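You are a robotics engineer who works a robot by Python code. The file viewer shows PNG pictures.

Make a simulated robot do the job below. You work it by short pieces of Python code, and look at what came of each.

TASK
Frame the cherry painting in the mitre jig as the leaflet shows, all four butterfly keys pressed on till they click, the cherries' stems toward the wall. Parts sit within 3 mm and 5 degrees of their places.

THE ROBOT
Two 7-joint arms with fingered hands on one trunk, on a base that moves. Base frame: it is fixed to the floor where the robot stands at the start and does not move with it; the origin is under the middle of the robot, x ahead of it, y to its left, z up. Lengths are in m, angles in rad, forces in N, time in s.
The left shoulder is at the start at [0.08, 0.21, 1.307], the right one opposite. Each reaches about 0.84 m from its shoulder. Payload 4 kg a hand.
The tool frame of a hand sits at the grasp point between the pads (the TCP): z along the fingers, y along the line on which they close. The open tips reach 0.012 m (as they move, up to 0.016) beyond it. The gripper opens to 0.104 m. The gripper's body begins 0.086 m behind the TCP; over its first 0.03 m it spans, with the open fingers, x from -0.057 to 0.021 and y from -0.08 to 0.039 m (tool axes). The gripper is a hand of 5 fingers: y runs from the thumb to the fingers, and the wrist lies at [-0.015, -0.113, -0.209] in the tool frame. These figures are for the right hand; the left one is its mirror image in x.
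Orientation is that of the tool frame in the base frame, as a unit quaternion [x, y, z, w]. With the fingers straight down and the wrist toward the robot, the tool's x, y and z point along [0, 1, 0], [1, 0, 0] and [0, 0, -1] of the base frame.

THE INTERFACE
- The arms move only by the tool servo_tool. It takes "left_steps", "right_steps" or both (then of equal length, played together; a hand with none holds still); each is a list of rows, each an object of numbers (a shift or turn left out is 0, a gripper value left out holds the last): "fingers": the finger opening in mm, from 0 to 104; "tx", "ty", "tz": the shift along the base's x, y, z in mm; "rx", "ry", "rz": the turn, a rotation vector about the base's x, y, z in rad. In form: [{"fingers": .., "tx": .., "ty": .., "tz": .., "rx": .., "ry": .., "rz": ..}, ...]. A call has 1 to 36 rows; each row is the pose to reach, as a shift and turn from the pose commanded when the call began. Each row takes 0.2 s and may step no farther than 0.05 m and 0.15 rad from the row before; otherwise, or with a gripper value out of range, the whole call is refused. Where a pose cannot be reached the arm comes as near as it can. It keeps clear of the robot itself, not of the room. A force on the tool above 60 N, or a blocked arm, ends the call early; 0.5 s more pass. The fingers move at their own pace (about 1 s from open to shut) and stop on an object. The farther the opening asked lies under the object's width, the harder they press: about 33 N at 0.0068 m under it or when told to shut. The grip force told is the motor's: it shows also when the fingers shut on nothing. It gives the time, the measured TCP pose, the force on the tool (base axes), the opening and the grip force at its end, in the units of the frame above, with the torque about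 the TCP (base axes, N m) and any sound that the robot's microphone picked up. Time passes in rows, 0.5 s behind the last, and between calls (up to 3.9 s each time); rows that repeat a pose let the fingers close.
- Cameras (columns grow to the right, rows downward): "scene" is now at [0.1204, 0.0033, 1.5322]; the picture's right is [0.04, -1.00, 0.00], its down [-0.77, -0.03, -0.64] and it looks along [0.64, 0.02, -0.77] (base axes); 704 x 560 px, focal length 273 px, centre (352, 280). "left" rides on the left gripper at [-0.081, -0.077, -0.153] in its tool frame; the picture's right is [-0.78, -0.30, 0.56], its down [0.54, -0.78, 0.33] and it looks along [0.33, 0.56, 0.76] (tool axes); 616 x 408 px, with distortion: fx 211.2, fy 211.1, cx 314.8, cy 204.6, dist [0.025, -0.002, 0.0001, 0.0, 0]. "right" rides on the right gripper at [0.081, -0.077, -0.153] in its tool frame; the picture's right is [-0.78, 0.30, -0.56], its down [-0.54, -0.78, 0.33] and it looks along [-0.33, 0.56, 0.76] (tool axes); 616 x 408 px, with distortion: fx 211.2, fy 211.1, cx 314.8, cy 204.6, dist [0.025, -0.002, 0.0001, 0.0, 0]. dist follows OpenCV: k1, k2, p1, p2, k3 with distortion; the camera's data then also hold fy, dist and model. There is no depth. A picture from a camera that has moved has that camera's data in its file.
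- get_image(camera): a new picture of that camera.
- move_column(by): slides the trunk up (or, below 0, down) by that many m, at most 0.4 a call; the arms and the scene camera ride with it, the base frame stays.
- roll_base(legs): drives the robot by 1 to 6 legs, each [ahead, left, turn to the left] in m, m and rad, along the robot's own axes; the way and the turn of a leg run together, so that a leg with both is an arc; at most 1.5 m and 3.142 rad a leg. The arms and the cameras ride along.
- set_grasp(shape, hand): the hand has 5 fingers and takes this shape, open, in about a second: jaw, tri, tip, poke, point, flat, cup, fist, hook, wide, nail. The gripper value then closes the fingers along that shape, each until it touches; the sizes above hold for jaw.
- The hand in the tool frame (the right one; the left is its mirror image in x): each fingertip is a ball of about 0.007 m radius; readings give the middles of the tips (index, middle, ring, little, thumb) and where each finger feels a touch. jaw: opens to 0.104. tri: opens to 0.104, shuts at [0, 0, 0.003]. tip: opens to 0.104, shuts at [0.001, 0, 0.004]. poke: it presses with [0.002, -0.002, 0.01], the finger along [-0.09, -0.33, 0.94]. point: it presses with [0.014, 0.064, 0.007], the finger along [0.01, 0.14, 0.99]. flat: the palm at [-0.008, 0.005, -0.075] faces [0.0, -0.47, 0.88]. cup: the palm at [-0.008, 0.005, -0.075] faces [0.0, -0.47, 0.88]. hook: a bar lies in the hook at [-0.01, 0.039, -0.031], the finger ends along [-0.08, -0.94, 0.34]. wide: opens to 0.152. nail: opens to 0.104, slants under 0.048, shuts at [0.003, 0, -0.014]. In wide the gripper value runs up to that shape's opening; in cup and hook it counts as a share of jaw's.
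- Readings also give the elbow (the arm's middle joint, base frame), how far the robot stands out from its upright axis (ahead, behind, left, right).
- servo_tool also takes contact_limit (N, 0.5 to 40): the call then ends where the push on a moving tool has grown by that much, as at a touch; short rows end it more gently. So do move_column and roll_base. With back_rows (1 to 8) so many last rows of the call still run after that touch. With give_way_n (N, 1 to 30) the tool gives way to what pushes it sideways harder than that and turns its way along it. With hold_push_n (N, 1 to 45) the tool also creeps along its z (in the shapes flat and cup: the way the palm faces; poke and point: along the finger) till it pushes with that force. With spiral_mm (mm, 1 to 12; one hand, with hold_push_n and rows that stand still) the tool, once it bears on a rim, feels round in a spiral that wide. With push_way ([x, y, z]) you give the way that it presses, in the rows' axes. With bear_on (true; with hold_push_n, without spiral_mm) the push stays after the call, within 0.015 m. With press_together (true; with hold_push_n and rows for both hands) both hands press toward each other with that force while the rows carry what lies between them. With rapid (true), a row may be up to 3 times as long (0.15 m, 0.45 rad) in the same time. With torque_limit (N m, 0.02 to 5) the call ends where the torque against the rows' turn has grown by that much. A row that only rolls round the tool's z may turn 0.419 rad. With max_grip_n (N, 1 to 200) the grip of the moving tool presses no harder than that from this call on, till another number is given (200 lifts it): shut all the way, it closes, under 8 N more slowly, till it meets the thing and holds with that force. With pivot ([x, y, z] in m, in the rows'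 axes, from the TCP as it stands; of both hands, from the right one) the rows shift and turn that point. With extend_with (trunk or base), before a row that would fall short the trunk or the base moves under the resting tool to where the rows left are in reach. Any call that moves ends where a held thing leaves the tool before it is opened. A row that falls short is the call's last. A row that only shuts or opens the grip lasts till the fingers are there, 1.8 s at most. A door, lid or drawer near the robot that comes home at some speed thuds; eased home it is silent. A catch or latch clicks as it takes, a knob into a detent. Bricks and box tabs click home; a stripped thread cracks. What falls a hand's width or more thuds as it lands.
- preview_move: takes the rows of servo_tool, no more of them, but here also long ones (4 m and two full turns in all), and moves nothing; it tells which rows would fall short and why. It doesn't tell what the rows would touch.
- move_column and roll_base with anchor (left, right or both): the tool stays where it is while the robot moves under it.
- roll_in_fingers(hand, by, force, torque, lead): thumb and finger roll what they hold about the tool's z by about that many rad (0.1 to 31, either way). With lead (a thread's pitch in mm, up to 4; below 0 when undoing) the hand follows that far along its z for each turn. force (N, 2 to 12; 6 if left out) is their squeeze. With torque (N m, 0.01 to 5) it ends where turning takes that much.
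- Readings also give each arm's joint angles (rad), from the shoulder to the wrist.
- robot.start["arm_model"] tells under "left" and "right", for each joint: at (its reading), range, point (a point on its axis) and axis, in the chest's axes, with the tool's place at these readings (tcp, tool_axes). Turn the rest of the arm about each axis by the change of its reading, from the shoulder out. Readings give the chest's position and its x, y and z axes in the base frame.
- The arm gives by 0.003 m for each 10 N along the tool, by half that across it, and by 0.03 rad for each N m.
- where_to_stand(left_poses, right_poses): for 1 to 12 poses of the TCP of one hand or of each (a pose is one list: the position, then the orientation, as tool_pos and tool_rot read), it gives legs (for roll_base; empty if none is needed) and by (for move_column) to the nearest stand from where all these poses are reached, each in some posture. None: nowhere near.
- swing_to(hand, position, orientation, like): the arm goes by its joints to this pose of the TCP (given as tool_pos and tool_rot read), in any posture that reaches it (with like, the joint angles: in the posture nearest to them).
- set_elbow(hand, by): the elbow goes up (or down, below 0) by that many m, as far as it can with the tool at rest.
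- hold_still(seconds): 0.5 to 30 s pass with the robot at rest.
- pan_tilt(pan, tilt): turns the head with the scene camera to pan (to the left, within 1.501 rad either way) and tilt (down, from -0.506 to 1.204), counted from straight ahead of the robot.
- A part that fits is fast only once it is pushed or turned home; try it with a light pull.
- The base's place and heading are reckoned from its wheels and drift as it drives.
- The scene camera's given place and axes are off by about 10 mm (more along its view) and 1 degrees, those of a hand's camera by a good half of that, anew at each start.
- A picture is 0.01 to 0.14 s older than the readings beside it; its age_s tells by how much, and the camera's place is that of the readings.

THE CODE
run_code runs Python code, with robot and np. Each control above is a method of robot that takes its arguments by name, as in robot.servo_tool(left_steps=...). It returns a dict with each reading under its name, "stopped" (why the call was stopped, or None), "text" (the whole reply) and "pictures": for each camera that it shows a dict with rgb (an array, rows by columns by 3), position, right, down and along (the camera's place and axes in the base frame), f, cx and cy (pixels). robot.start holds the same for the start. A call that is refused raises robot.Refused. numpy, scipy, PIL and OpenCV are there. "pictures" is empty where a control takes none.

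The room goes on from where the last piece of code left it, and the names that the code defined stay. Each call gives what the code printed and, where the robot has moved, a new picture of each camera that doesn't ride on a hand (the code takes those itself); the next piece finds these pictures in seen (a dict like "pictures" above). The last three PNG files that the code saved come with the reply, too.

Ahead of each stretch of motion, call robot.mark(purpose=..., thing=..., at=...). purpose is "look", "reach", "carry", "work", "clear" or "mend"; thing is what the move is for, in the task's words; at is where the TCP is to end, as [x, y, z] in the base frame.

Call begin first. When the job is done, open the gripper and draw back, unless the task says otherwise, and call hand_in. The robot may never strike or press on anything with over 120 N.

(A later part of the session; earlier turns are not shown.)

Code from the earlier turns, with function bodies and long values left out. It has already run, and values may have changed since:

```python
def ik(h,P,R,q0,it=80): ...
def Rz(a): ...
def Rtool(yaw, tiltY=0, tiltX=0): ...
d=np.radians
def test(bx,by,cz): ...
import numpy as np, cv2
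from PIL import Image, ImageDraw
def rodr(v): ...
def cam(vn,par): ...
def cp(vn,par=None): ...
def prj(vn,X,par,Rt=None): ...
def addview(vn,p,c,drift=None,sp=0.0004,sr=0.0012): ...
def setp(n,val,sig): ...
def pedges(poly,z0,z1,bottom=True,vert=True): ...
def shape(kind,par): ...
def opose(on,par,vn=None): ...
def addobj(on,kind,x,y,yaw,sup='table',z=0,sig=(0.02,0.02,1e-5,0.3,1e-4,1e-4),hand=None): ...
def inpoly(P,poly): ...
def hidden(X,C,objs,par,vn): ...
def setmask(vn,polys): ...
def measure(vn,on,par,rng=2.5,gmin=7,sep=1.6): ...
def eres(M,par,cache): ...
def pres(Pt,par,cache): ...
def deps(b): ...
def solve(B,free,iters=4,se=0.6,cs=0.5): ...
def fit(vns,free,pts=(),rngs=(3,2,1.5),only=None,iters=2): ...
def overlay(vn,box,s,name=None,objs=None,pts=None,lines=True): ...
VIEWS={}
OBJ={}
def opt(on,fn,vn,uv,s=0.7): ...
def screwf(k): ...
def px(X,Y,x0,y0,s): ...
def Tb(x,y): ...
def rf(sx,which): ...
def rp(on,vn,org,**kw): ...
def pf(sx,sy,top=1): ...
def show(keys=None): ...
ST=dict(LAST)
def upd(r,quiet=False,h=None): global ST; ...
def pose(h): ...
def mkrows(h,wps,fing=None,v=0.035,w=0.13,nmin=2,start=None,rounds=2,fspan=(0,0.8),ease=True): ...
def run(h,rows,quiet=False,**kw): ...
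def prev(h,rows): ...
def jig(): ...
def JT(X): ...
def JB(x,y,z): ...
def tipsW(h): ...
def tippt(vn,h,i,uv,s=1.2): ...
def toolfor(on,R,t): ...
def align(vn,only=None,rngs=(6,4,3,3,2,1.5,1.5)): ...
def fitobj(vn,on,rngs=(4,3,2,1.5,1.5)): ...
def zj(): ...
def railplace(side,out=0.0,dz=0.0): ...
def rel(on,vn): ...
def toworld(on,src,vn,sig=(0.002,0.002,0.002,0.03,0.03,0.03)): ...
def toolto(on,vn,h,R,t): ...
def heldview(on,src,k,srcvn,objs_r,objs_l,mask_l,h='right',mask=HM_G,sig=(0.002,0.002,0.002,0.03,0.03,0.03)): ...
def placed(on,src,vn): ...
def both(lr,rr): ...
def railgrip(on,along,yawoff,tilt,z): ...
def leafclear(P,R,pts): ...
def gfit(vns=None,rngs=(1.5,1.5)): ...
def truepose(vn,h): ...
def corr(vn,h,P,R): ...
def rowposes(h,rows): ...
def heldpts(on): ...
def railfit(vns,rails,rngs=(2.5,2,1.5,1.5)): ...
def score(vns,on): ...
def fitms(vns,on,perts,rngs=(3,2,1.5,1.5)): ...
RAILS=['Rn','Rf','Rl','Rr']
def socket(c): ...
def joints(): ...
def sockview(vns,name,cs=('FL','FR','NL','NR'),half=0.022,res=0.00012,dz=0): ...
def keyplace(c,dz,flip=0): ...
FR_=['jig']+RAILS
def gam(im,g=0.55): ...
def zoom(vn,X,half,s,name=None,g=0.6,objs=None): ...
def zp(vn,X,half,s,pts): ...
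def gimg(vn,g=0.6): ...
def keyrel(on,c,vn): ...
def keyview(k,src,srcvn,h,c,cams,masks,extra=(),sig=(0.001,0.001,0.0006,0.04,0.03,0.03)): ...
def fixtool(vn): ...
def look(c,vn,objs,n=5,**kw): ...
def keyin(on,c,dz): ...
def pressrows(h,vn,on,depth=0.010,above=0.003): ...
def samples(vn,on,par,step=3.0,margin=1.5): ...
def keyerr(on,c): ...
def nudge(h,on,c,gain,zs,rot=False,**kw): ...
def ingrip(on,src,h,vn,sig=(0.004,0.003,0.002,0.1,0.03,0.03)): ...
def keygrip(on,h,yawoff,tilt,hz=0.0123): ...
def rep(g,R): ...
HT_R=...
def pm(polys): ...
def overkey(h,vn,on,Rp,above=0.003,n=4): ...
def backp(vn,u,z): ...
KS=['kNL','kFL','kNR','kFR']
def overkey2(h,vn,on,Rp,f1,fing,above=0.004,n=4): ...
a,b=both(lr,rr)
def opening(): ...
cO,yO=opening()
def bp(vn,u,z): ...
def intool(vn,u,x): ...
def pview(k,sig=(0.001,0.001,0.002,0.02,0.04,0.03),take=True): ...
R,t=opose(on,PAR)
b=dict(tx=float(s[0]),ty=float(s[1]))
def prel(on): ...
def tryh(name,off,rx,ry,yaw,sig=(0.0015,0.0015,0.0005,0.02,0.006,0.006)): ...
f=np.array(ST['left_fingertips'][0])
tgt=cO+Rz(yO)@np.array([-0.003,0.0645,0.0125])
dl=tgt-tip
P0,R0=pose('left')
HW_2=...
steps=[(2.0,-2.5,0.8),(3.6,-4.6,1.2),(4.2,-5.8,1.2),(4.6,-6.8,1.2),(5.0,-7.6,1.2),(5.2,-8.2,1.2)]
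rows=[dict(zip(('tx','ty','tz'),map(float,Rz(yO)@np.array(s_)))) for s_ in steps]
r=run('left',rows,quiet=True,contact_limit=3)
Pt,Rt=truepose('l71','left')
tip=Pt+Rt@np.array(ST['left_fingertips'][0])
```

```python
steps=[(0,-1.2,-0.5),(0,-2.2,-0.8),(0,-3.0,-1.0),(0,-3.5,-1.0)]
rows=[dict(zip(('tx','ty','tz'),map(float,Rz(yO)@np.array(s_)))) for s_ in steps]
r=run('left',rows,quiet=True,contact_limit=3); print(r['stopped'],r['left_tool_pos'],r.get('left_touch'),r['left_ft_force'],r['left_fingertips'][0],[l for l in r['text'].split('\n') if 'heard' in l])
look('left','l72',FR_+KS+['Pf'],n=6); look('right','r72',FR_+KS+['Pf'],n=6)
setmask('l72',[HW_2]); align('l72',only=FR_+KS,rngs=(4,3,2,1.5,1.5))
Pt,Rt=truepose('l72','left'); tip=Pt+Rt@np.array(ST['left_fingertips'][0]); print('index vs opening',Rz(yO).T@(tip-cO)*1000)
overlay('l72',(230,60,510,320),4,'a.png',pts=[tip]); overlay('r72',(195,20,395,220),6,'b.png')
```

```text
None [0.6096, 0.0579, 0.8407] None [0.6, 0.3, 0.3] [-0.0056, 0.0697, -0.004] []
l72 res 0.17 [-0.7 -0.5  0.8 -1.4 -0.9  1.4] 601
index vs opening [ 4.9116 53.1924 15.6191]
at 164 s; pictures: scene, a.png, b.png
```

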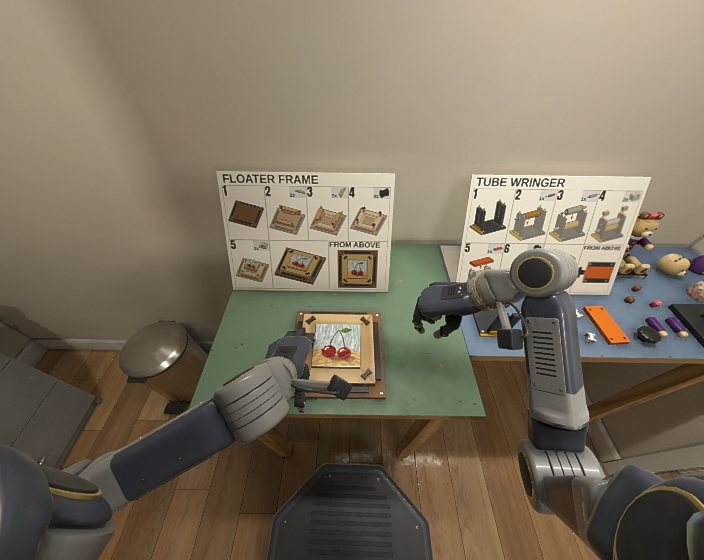

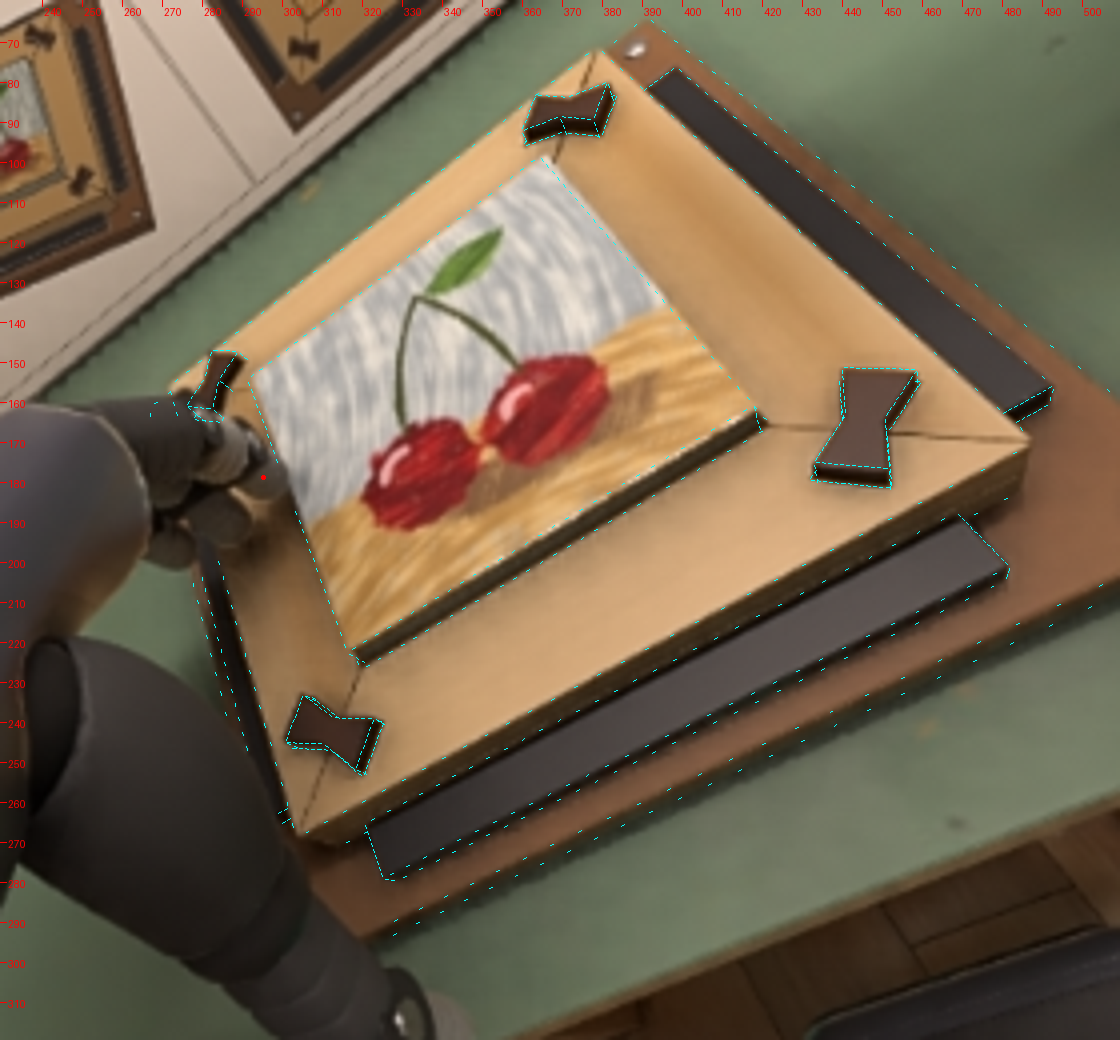

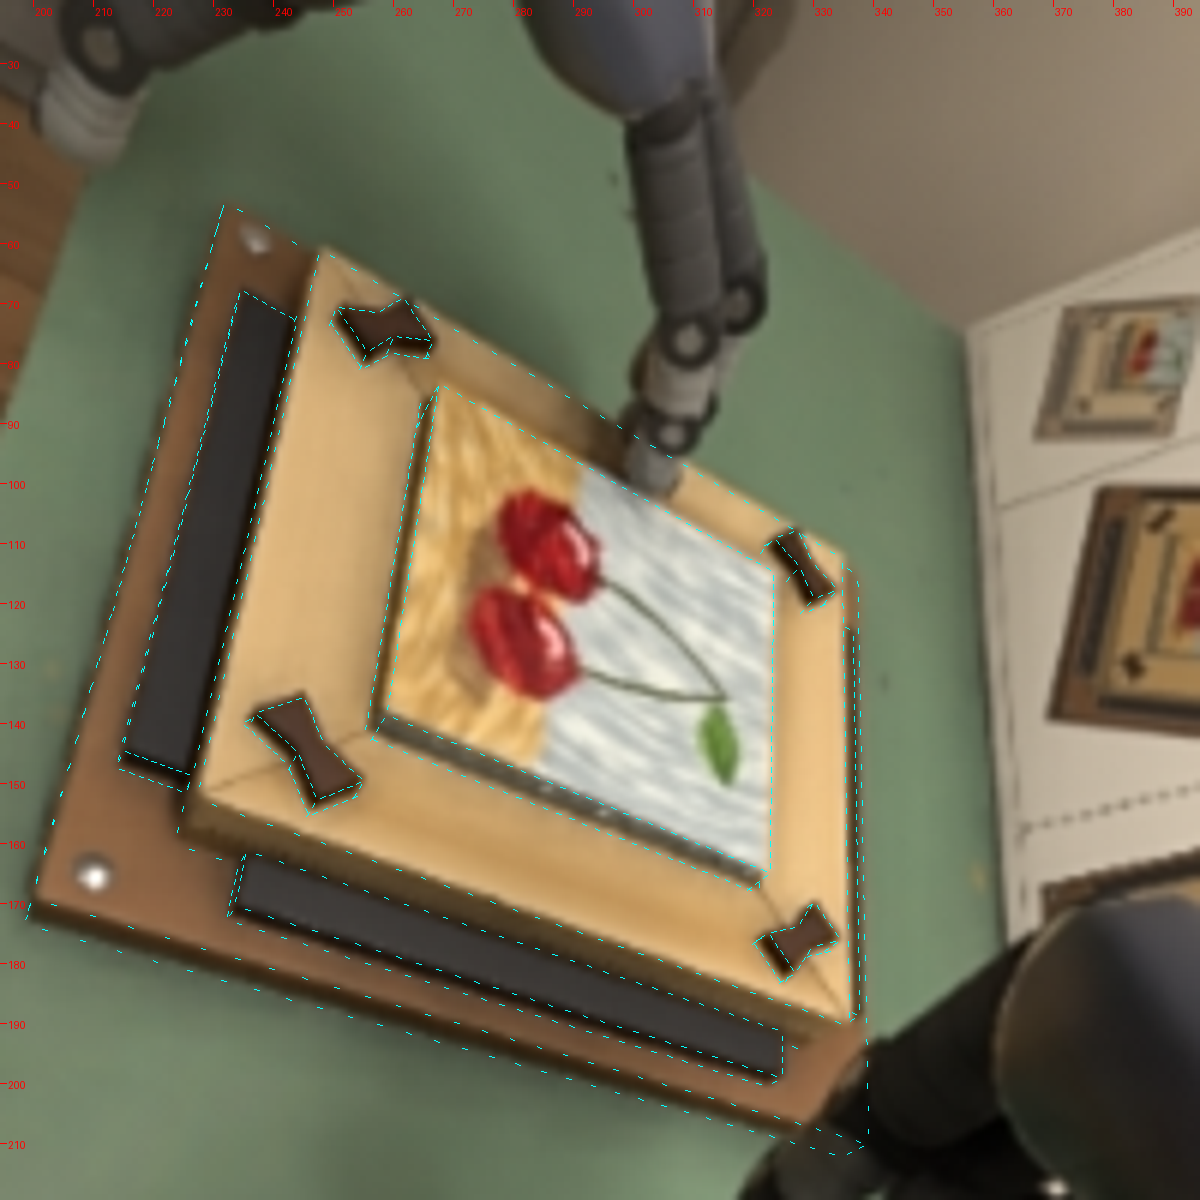

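```python
P0,R0=pose('left'); P1,R1=pose('right')
PL=JB(-0.10,0.15,0.93); PR=JB(-0.06,-0.21,0.94)
lr=mkrows('left',[(P0+Rz(yO)@[-0.003,0.008,0.04],R0),(PL,rodr([0,0,d(-25)])@R0)],v=0.03,w=0.1)
rr=mkrows('right',[(PR,R1)],v=0.016,fing=104)
a,b=both(lr,rr); t=robot.preview_move(left_steps=a,right_steps=b)['text']; print(len(lr),len(rr),t[:60]); assert t.startswith('every row')
robot.mark(purpose='clear',thing='framed cherry painting',at=[float(x) for x in PL])
r=robot.servo_tool(left_steps=a,right_steps=b); upd(r,True,'left'); print(r['stopped'],r['left_tool_pos'],r['right_tool_pos'],r['left_grip_width'],r['right_grip_width'],[l for l in r['text'].split('\n') if 'heard' in l])
look('left','l73',FR_+KS+['Pf'],n=10); look('right','r73',FR_+KS+['Pf'],n=10); look('scene','s73',FR_+KS+['Pf'],n=10)
overlay('l73',(200,0,560,300),3,'a.png',lines=False); overlay('r73',(150,30,450,280),4,'b.png',lines=False); overlay('s73',(215,230,400,410),6,'c.png',lines=False)
```

```text
8 7 left hand would fall short: row 5, 6, 7, 8 (row 5: the arm w
Traceback (most recent call last):
  File "code128", line 5, in <module>
    a,b=both(lr,rr); t=robot.preview_move(left_steps=a,right_steps=b)['text']; print(len(lr),len(rr),t[:60]); assert t.startswith('every row')
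                                                                                                                     ~~~~~~~~~~~~^^^^^^^^^^^^^
AssertionError
at 164 s; pictures: scene
```

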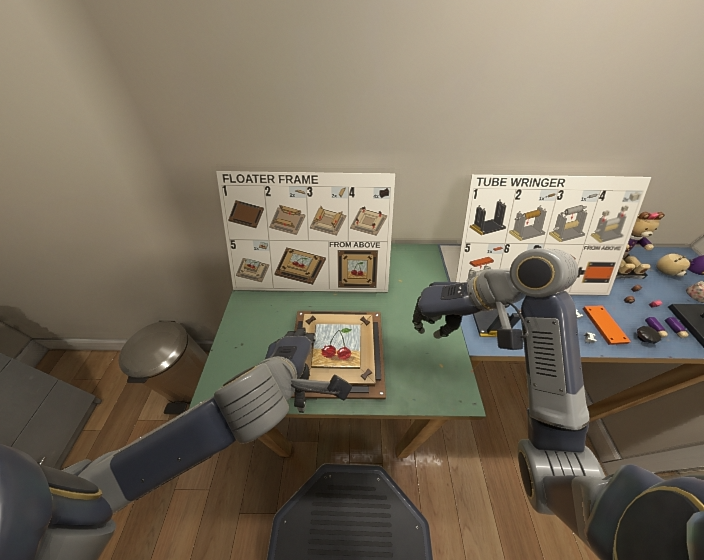

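```python
print(t[:500])
for pl,yw in[((-0.05,0.17,0.91),-25),((-0.03,0.19,0.92),-35),((-0.02,0.19,0.92),-45),((-0.04,0.18,0.92),-50)]:
    lr=mkrows('left',[(P0+Rz(yO)@[0,0.008,0.04],R0),(JB(*pl),rodr([0,0,d(yw)])@R0)],v=0.03,w=0.12)
    print(pl,yw,len(lr),robot.preview_move(left_steps=lr)['text'][:150].replace('\n',' '))
```

```text
left hand would fall short: row 5, 6, 7, 8 (row 5: the arm would meet the robot's body; short by 0.011 m and 0.052 rad; the last pose is in reach with the trunk moved by 0.05 m; with extend_with the robot looks for a place from which the rows are in reach)
left fingertips at the last pose, as now bent (base frame): [[0.62, 0.12, 0.935], [0.621, 0.137, 0.931], [0.626, 0.153, 0.934], [0.625, 0.17, 0.953], [0.485, 0.153, 0.932]]
right fingertips at the last pose, as now bent (base frame): [[0.678, 
(-0.05, 0.17, 0.91) -25 7 every row is in reach left fingertips at the last pose, as now bent (base frame): [[0.664, 0.151, 0.915], [0.665, 0.168, 0.911], [0.669, 0.184, 0.914]
(-0.03, 0.19, 0.92) -35 8 every row is in reach left fingertips at the last pose, as now bent (base frame): [[0.674, 0.164, 0.925], [0.679, 0.18, 0.921], [0.685, 0.195, 0.924],
(-0.02, 0.19, 0.92) -45 10 every row is in reach left fingertips at the last pose, as now bent (base frame): [[0.678, 0.156, 0.925], [0.685, 0.171, 0.921], [0.694, 0.185, 0.924]
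(-0.04, 0.18, 0.92) -50 10 every row is in reach left fingertips at the last pose, as now bent (base frame): [[0.657, 0.137, 0.925], [0.665, 0.151, 0.921], [0.676, 0.164, 0.924]
at 164 s; pictures: scene
```

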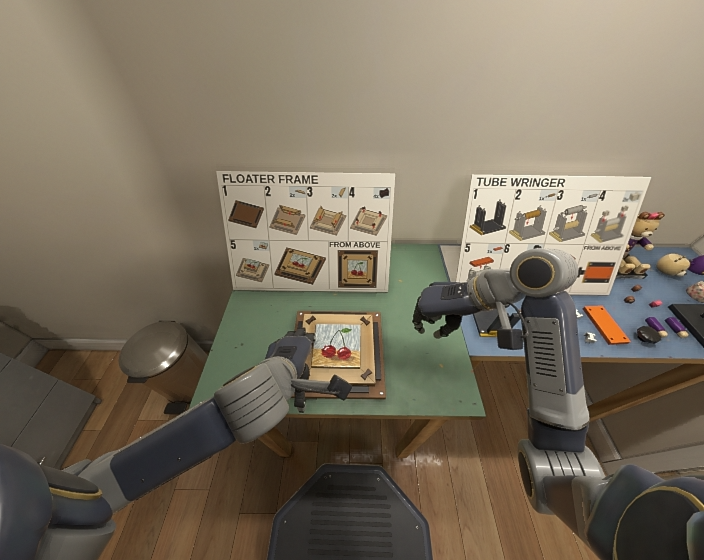

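```python
PL=JB(-0.03,0.19,0.92)
lr=mkrows('left',[(P0+Rz(yO)@[0,0.008,0.04],R0),(PL,rodr([0,0,d(-35)])@R0)],v=0.03,w=0.12)
a,b=both(lr,rr); t=robot.preview_move(left_steps=a,right_steps=b)['text']; print(len(lr),len(rr),t[:60]); assert t.startswith('every row')
robot.mark(purpose='clear',thing='framed cherry painting',at=[float(x) for x in PL])
r=robot.servo_tool(left_steps=a,right_steps=b); upd(r,True,'left'); print(r['stopped'],r['left_tool_pos'],r['right_tool_pos'],r['left_grip_width'],r['right_grip_width'],[l for l in r['text'].split('\n') if 'heard' in l])
look('left','l73',FR_+KS+['Pf'],n=10); look('right','r73',FR_+KS+['Pf'],n=10); look('scene','s73',FR_+KS+['Pf'],n=10)
overlay('l73',(240,20,600,320),3,'a.png',lines=False); overlay('r73',(180,30,450,280),4,'b.png',lines=False); overlay('s73',(215,230,400,410),6,'c.png',lines=False)
```

```text
8 7 every row is in reach
left fingertips at the last pose, as n
None [0.6113, 0.1957, 0.921] [0.6753, -0.2003, 0.9397] 0.1234 0.0978 []
at 166 s; pictures: scene, a.png, b.png, c.png
```

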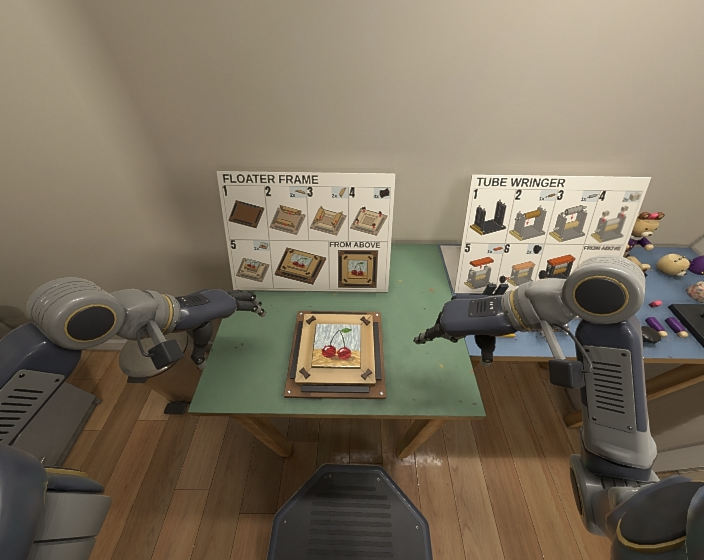

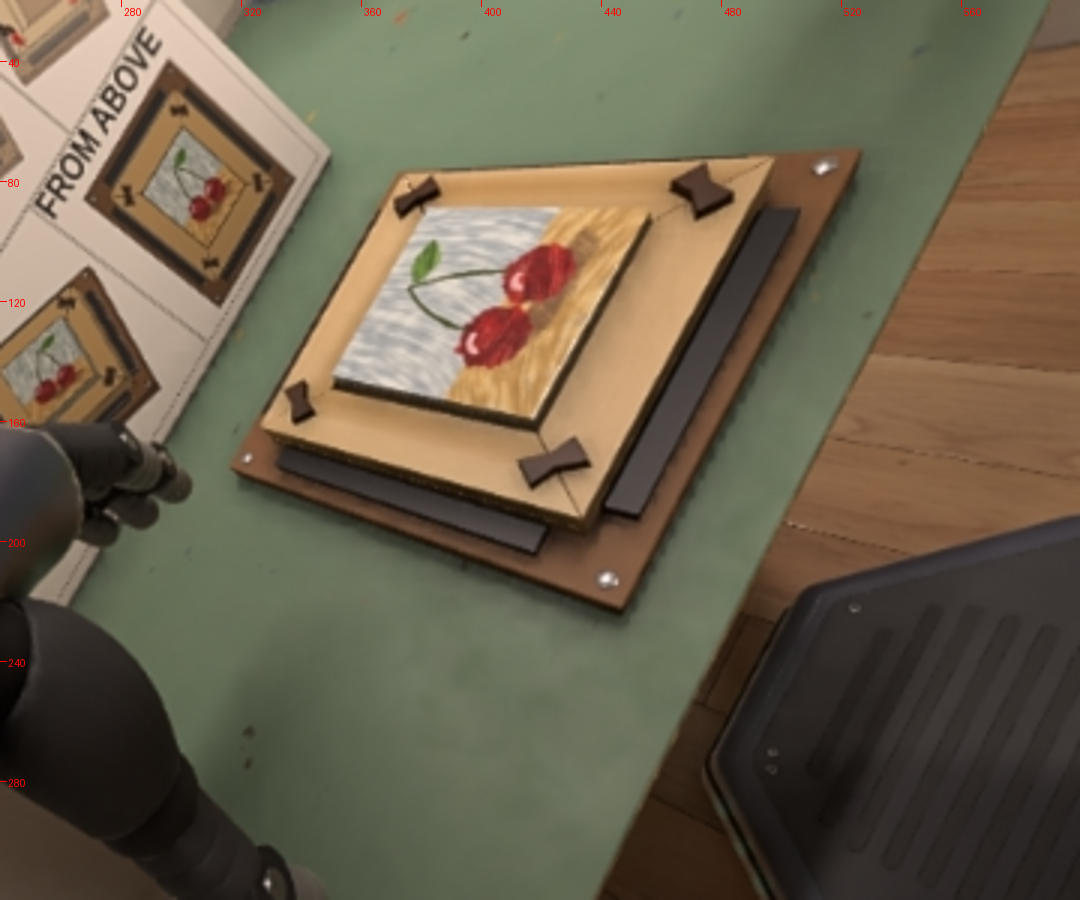

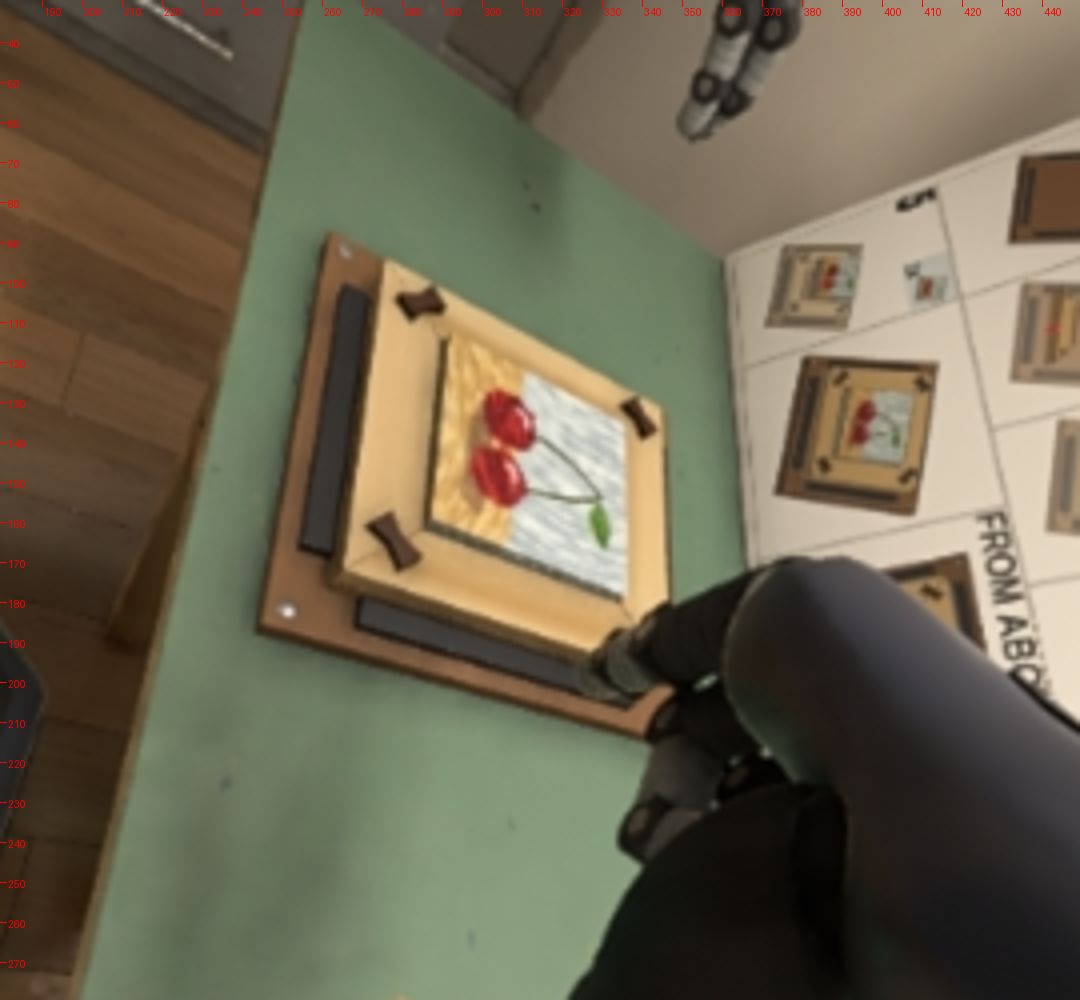

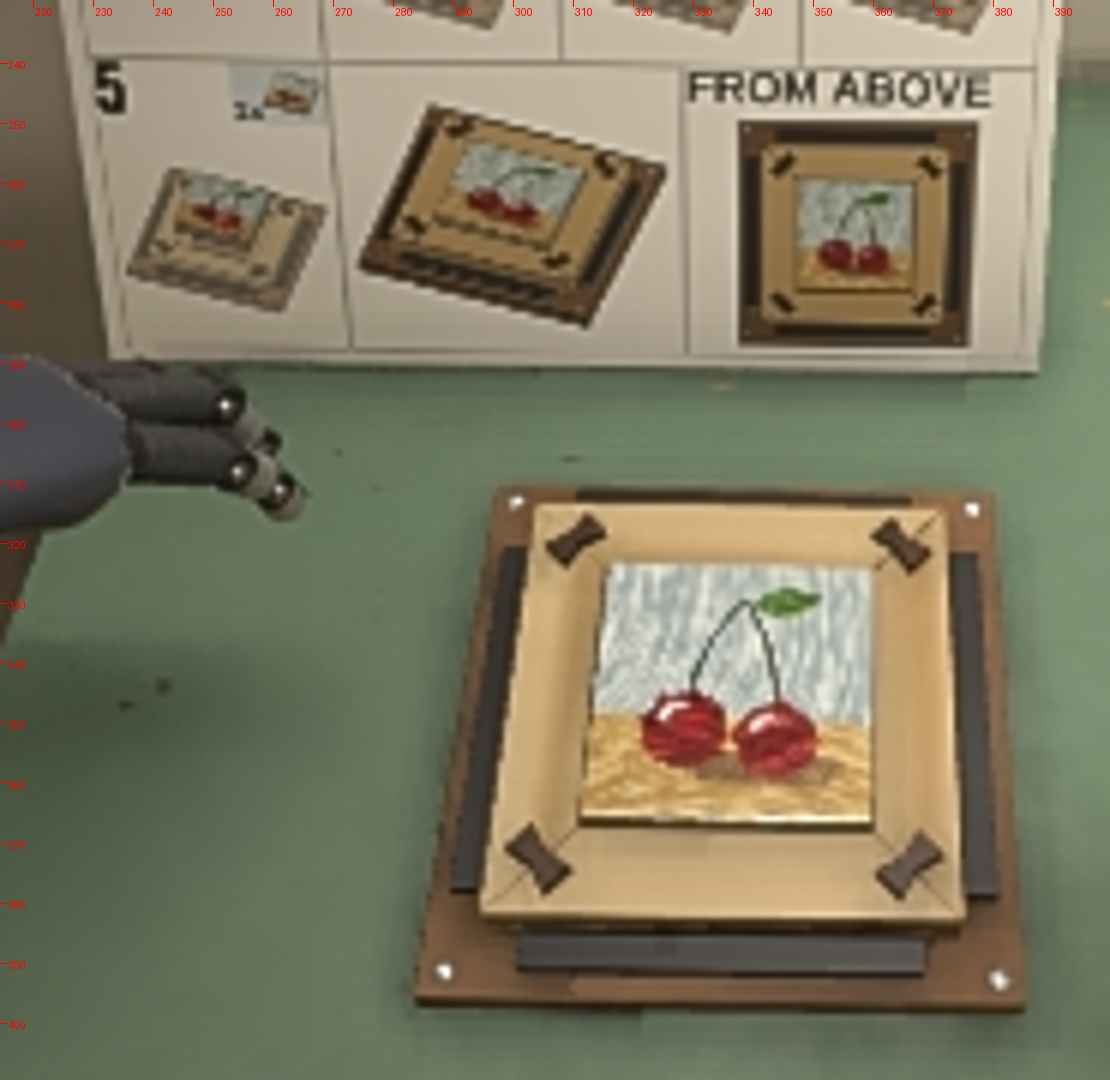

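```python
setmask('l73',[HW_2]); setmask('r73',[[(425,170),(385,166),(345,179),(322,193),(324,204),(340,205),(340,218),(332,238),(320,280),(310,330),(530,408),(616,408),(616,250)]])
setmask('r72',[HT_R,[(296,100),(298,35),(280,20),(280,0),(318,0),(323,72),(314,92),(308,103)]])
V=['l72','r72','l73','r73']
for v in V: align(v,only=FR_+KS,rngs=(4,3,2,1.5,1.5)); gimg(v)
railfit(V,RAILS); joints()
fitobj(V,'Pf',rngs=(2,1.5,1.2)); prel('Pf')
for k,c in zip(KS,('NL','FL','NR','FR')):
    keyin(k,c,-0.0098); fitobj(V+['l70','l71','l69'],k,rngs=(1.5,1.2)); keyrel(k,c,'l73')
s0=np.array(VIEWS['s0']['p']['rgb']); Image.fromarray(np.hstack([s0,np.array(VIEWS['s73']['p']['rgb'])]).astype(np.uint8)).save('a.png')
overlay('l73',(300,50,540,240),5,'b.png')
overlay('r72',(195,20,395,220),6,'c.png')
```

```text
l72 res 0.17 [-0.7 -0.6  0.8 -1.3 -0.9  1.4] 601
r72 res 0.19 [ 0.1 -0.4 -0.3 -1.2 -0.5  0.2] 616
l73 res 0.18 [-0.  -0.   0.4 -1.6 -1.   0.9] 761
r73 res 0.13 [ 0.1  0.6  0.1  1.2 -0.8  0.4] 478
res 0.21 [array([-0.7, -0.4,  1. , -1.4, -0.9,  1.2]), array([ 0.2, -0.5, -0.1, -1.2, -0.6,  0.1]), array([ 0.1,  0.1,  0.4, -1.5, -1. ,  0.9]), array([ 0.2,  0.5,  0.3,  1.3, -0.9,  0.1])]
Rn in jig frame mm [-82.4   -0.41   0.  ] yaw 89.96 tilt [0. 0.]
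Rf in jig frame mm [82.89  0.14  0.  ] yaw -89.87 tilt [0. 0.]
Rl in jig frame mm [ 0.24 82.33  0.  ] yaw 0.12 tilt [0. 0.]
Rr in jig frame mm [  0.05 -82.48   0.  ] yaw -179.86 tilt [0. 0.]
NL [-64.1  64. ] offset 0.00 gap 0.87
FL [64.6 64.3] offset 0.09 gap 0.57
FR [ 64.6 -64.2] offset 0.42 gap 1.02
NR [-64.3 -64.6] offset 0.17 gap 0.45
res 0.10 332 o_Pf [685.4  15.5 820.  226.6  -0.   -3.7] [0.1 0.1 0.1 2.  2.3 2.1]
vs opening mm [ -0.76  -0.93 -10.51] rot deg [-0.   -0.21 -0.73]
corners [[50.8, 49.4, -10.3], [49.5, -52.6, -10.3], [-51.0, 50.7, -10.7], [-52.3, -51.3, -10.7]]
corners [[50.7, 49.4, 8.2], [49.4, -52.6, 8.2], [-51.1, 50.7, 7.8], [-52.4, -51.3, 7.8]]
res 0.22 248 o_kNL [ 608.7   63.8  820.1 1026.2   -7.1  -25. ] [ 0.2  0.2  0.2  9.3 18.  11.3]
kNL vs socket NL (long, across, up) mm [  0.13  -0.07 -10.39] yaw 0.2 tilt [-0.4 -1.4]
res 0.15 122 o_kFL [ 733.6   94.5  819.5 -548.5    2.    -2.4] [ 0.3  0.3  0.3 15.7 20.8 17. ]
kFL vs socket FL (long, across, up) mm [ -0.04   0.13 -10.96] yaw -0.0 tilt [ 0.1 -0.1]
res 0.18 326 o_kNR [ 638.9  -61.6  819.8 -555.1   -7.   -34.3] [ 0.2  0.2  0.1  6.1 15.5  9.2]
kNR vs socket NR (long, across, up) mm [  0.43  -0.12 -10.73] yaw -0.4 tilt [-0.4 -2. ]
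res 0.13 185 o_kFR [ 763.6  -30.6  819.7 1034.7  -10.1  -25.7] [ 0.3  0.2  0.2 12.5 16.  12.8]
kFR vs socket FR (long, across, up) mm [ -0.12   0.13 -10.77] yaw 0.7 tilt [-0.6 -1.5]
at 166 s; pictures: a.png, b.png, c.png
```

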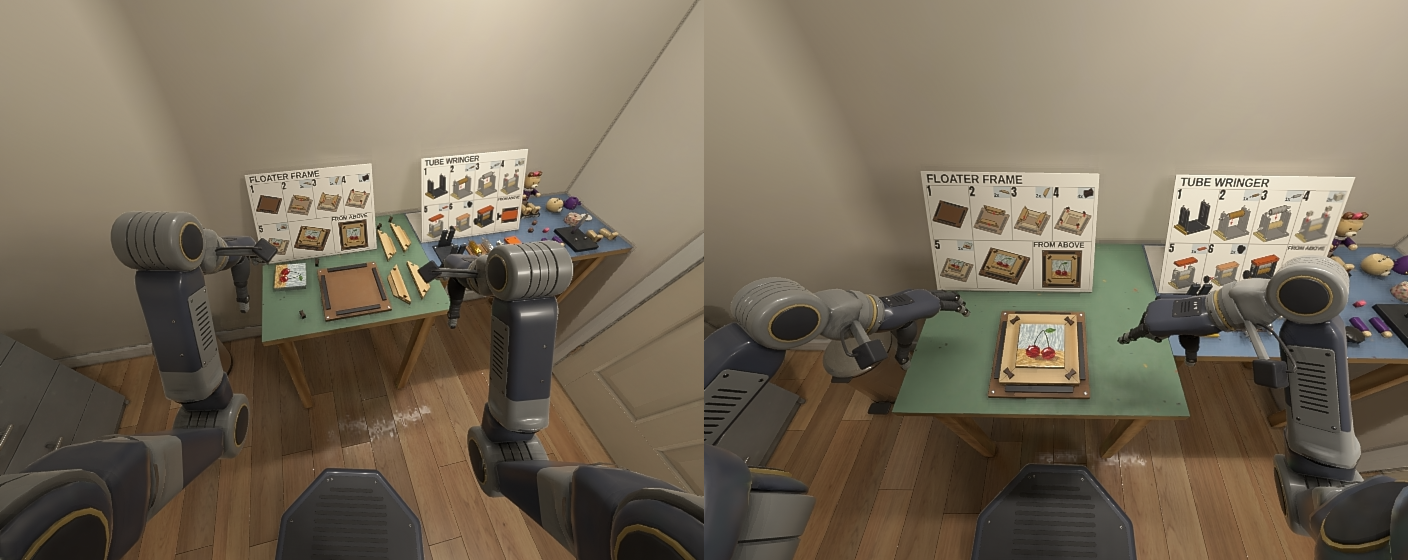

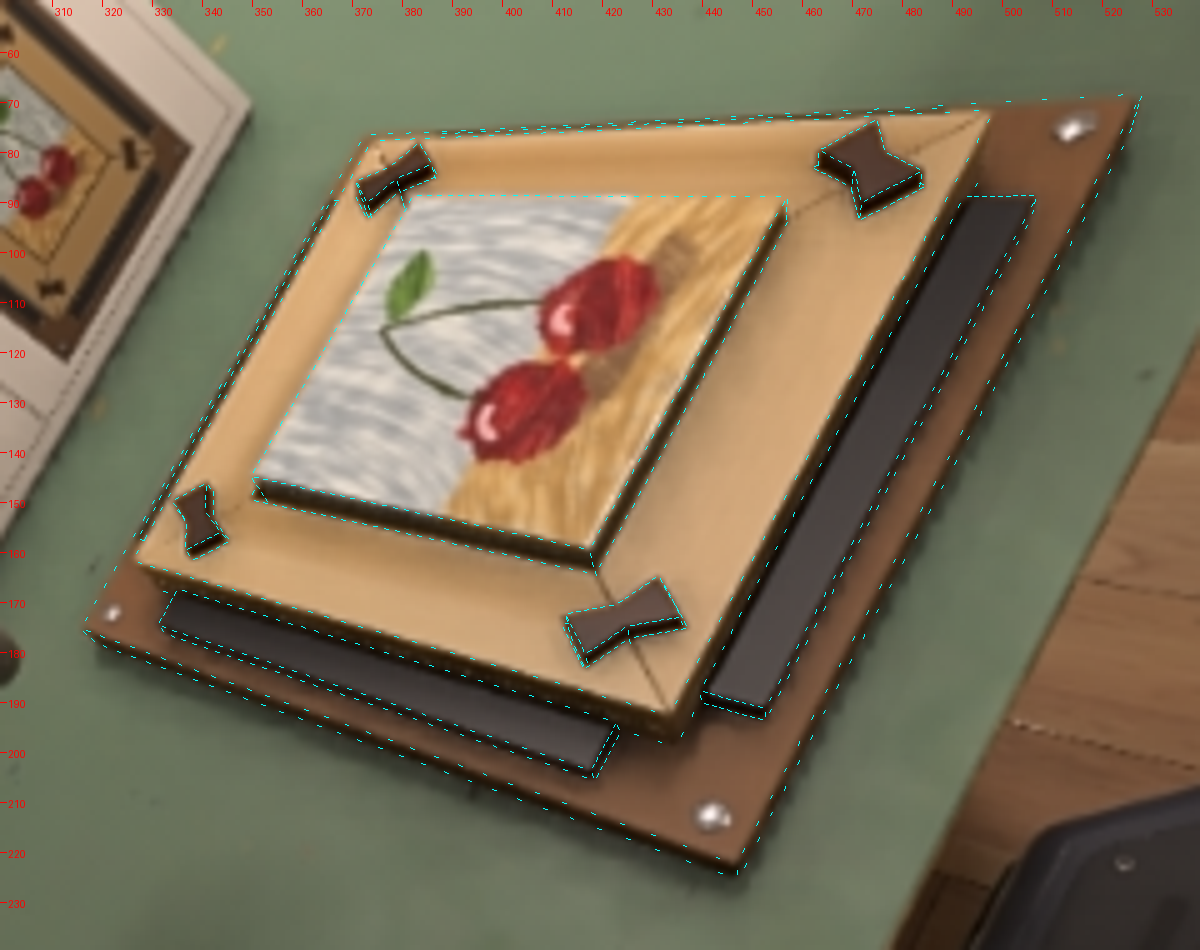

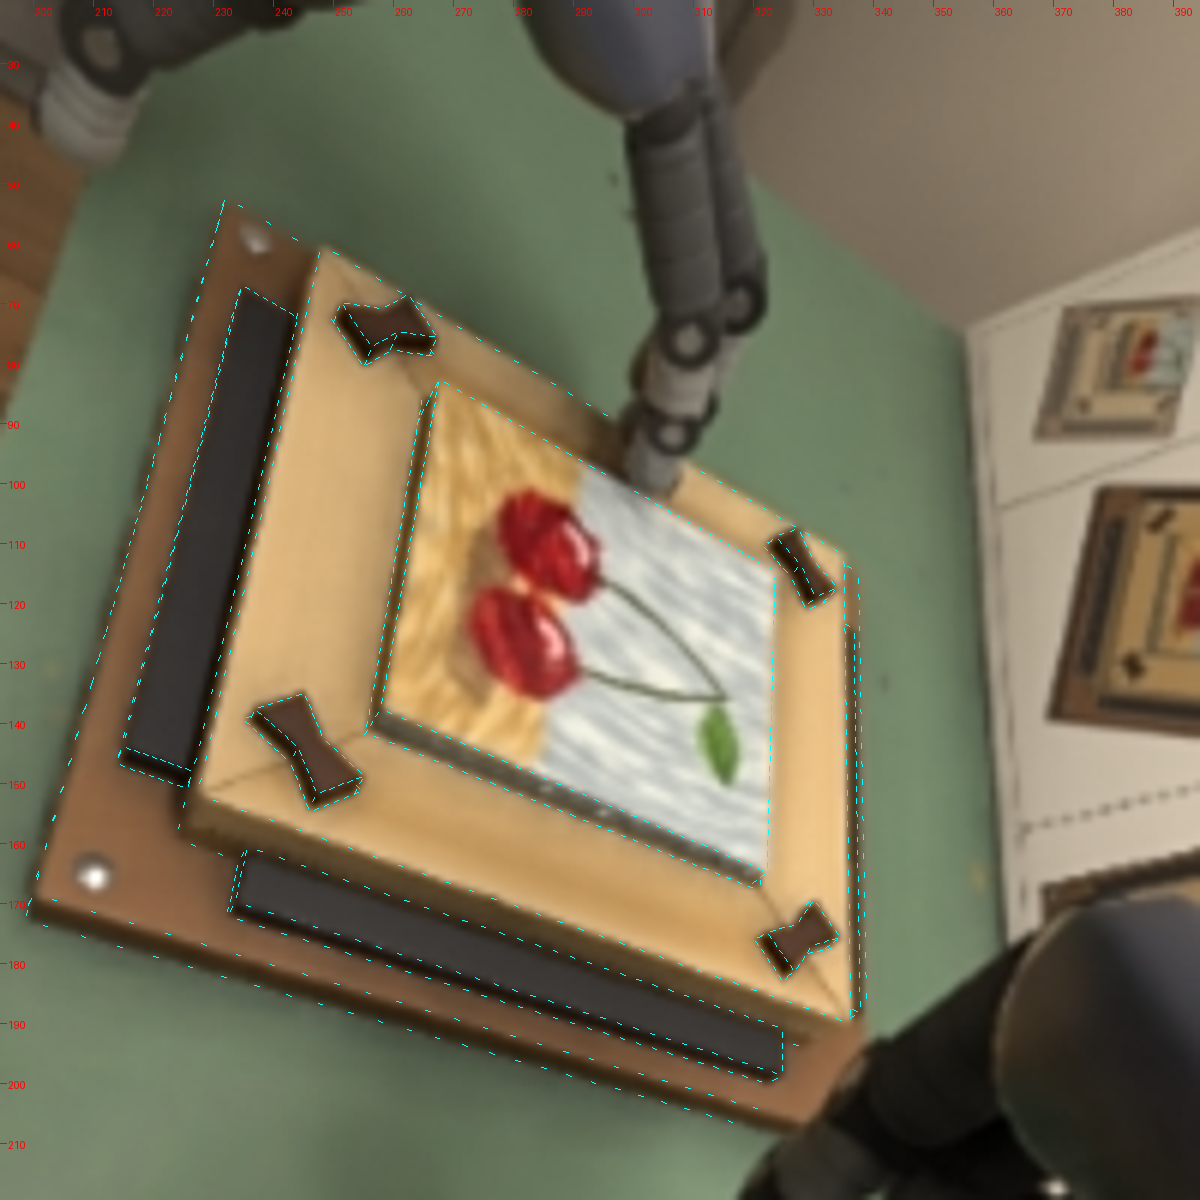

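Request:
hand_in()

```text
Handed in.
```

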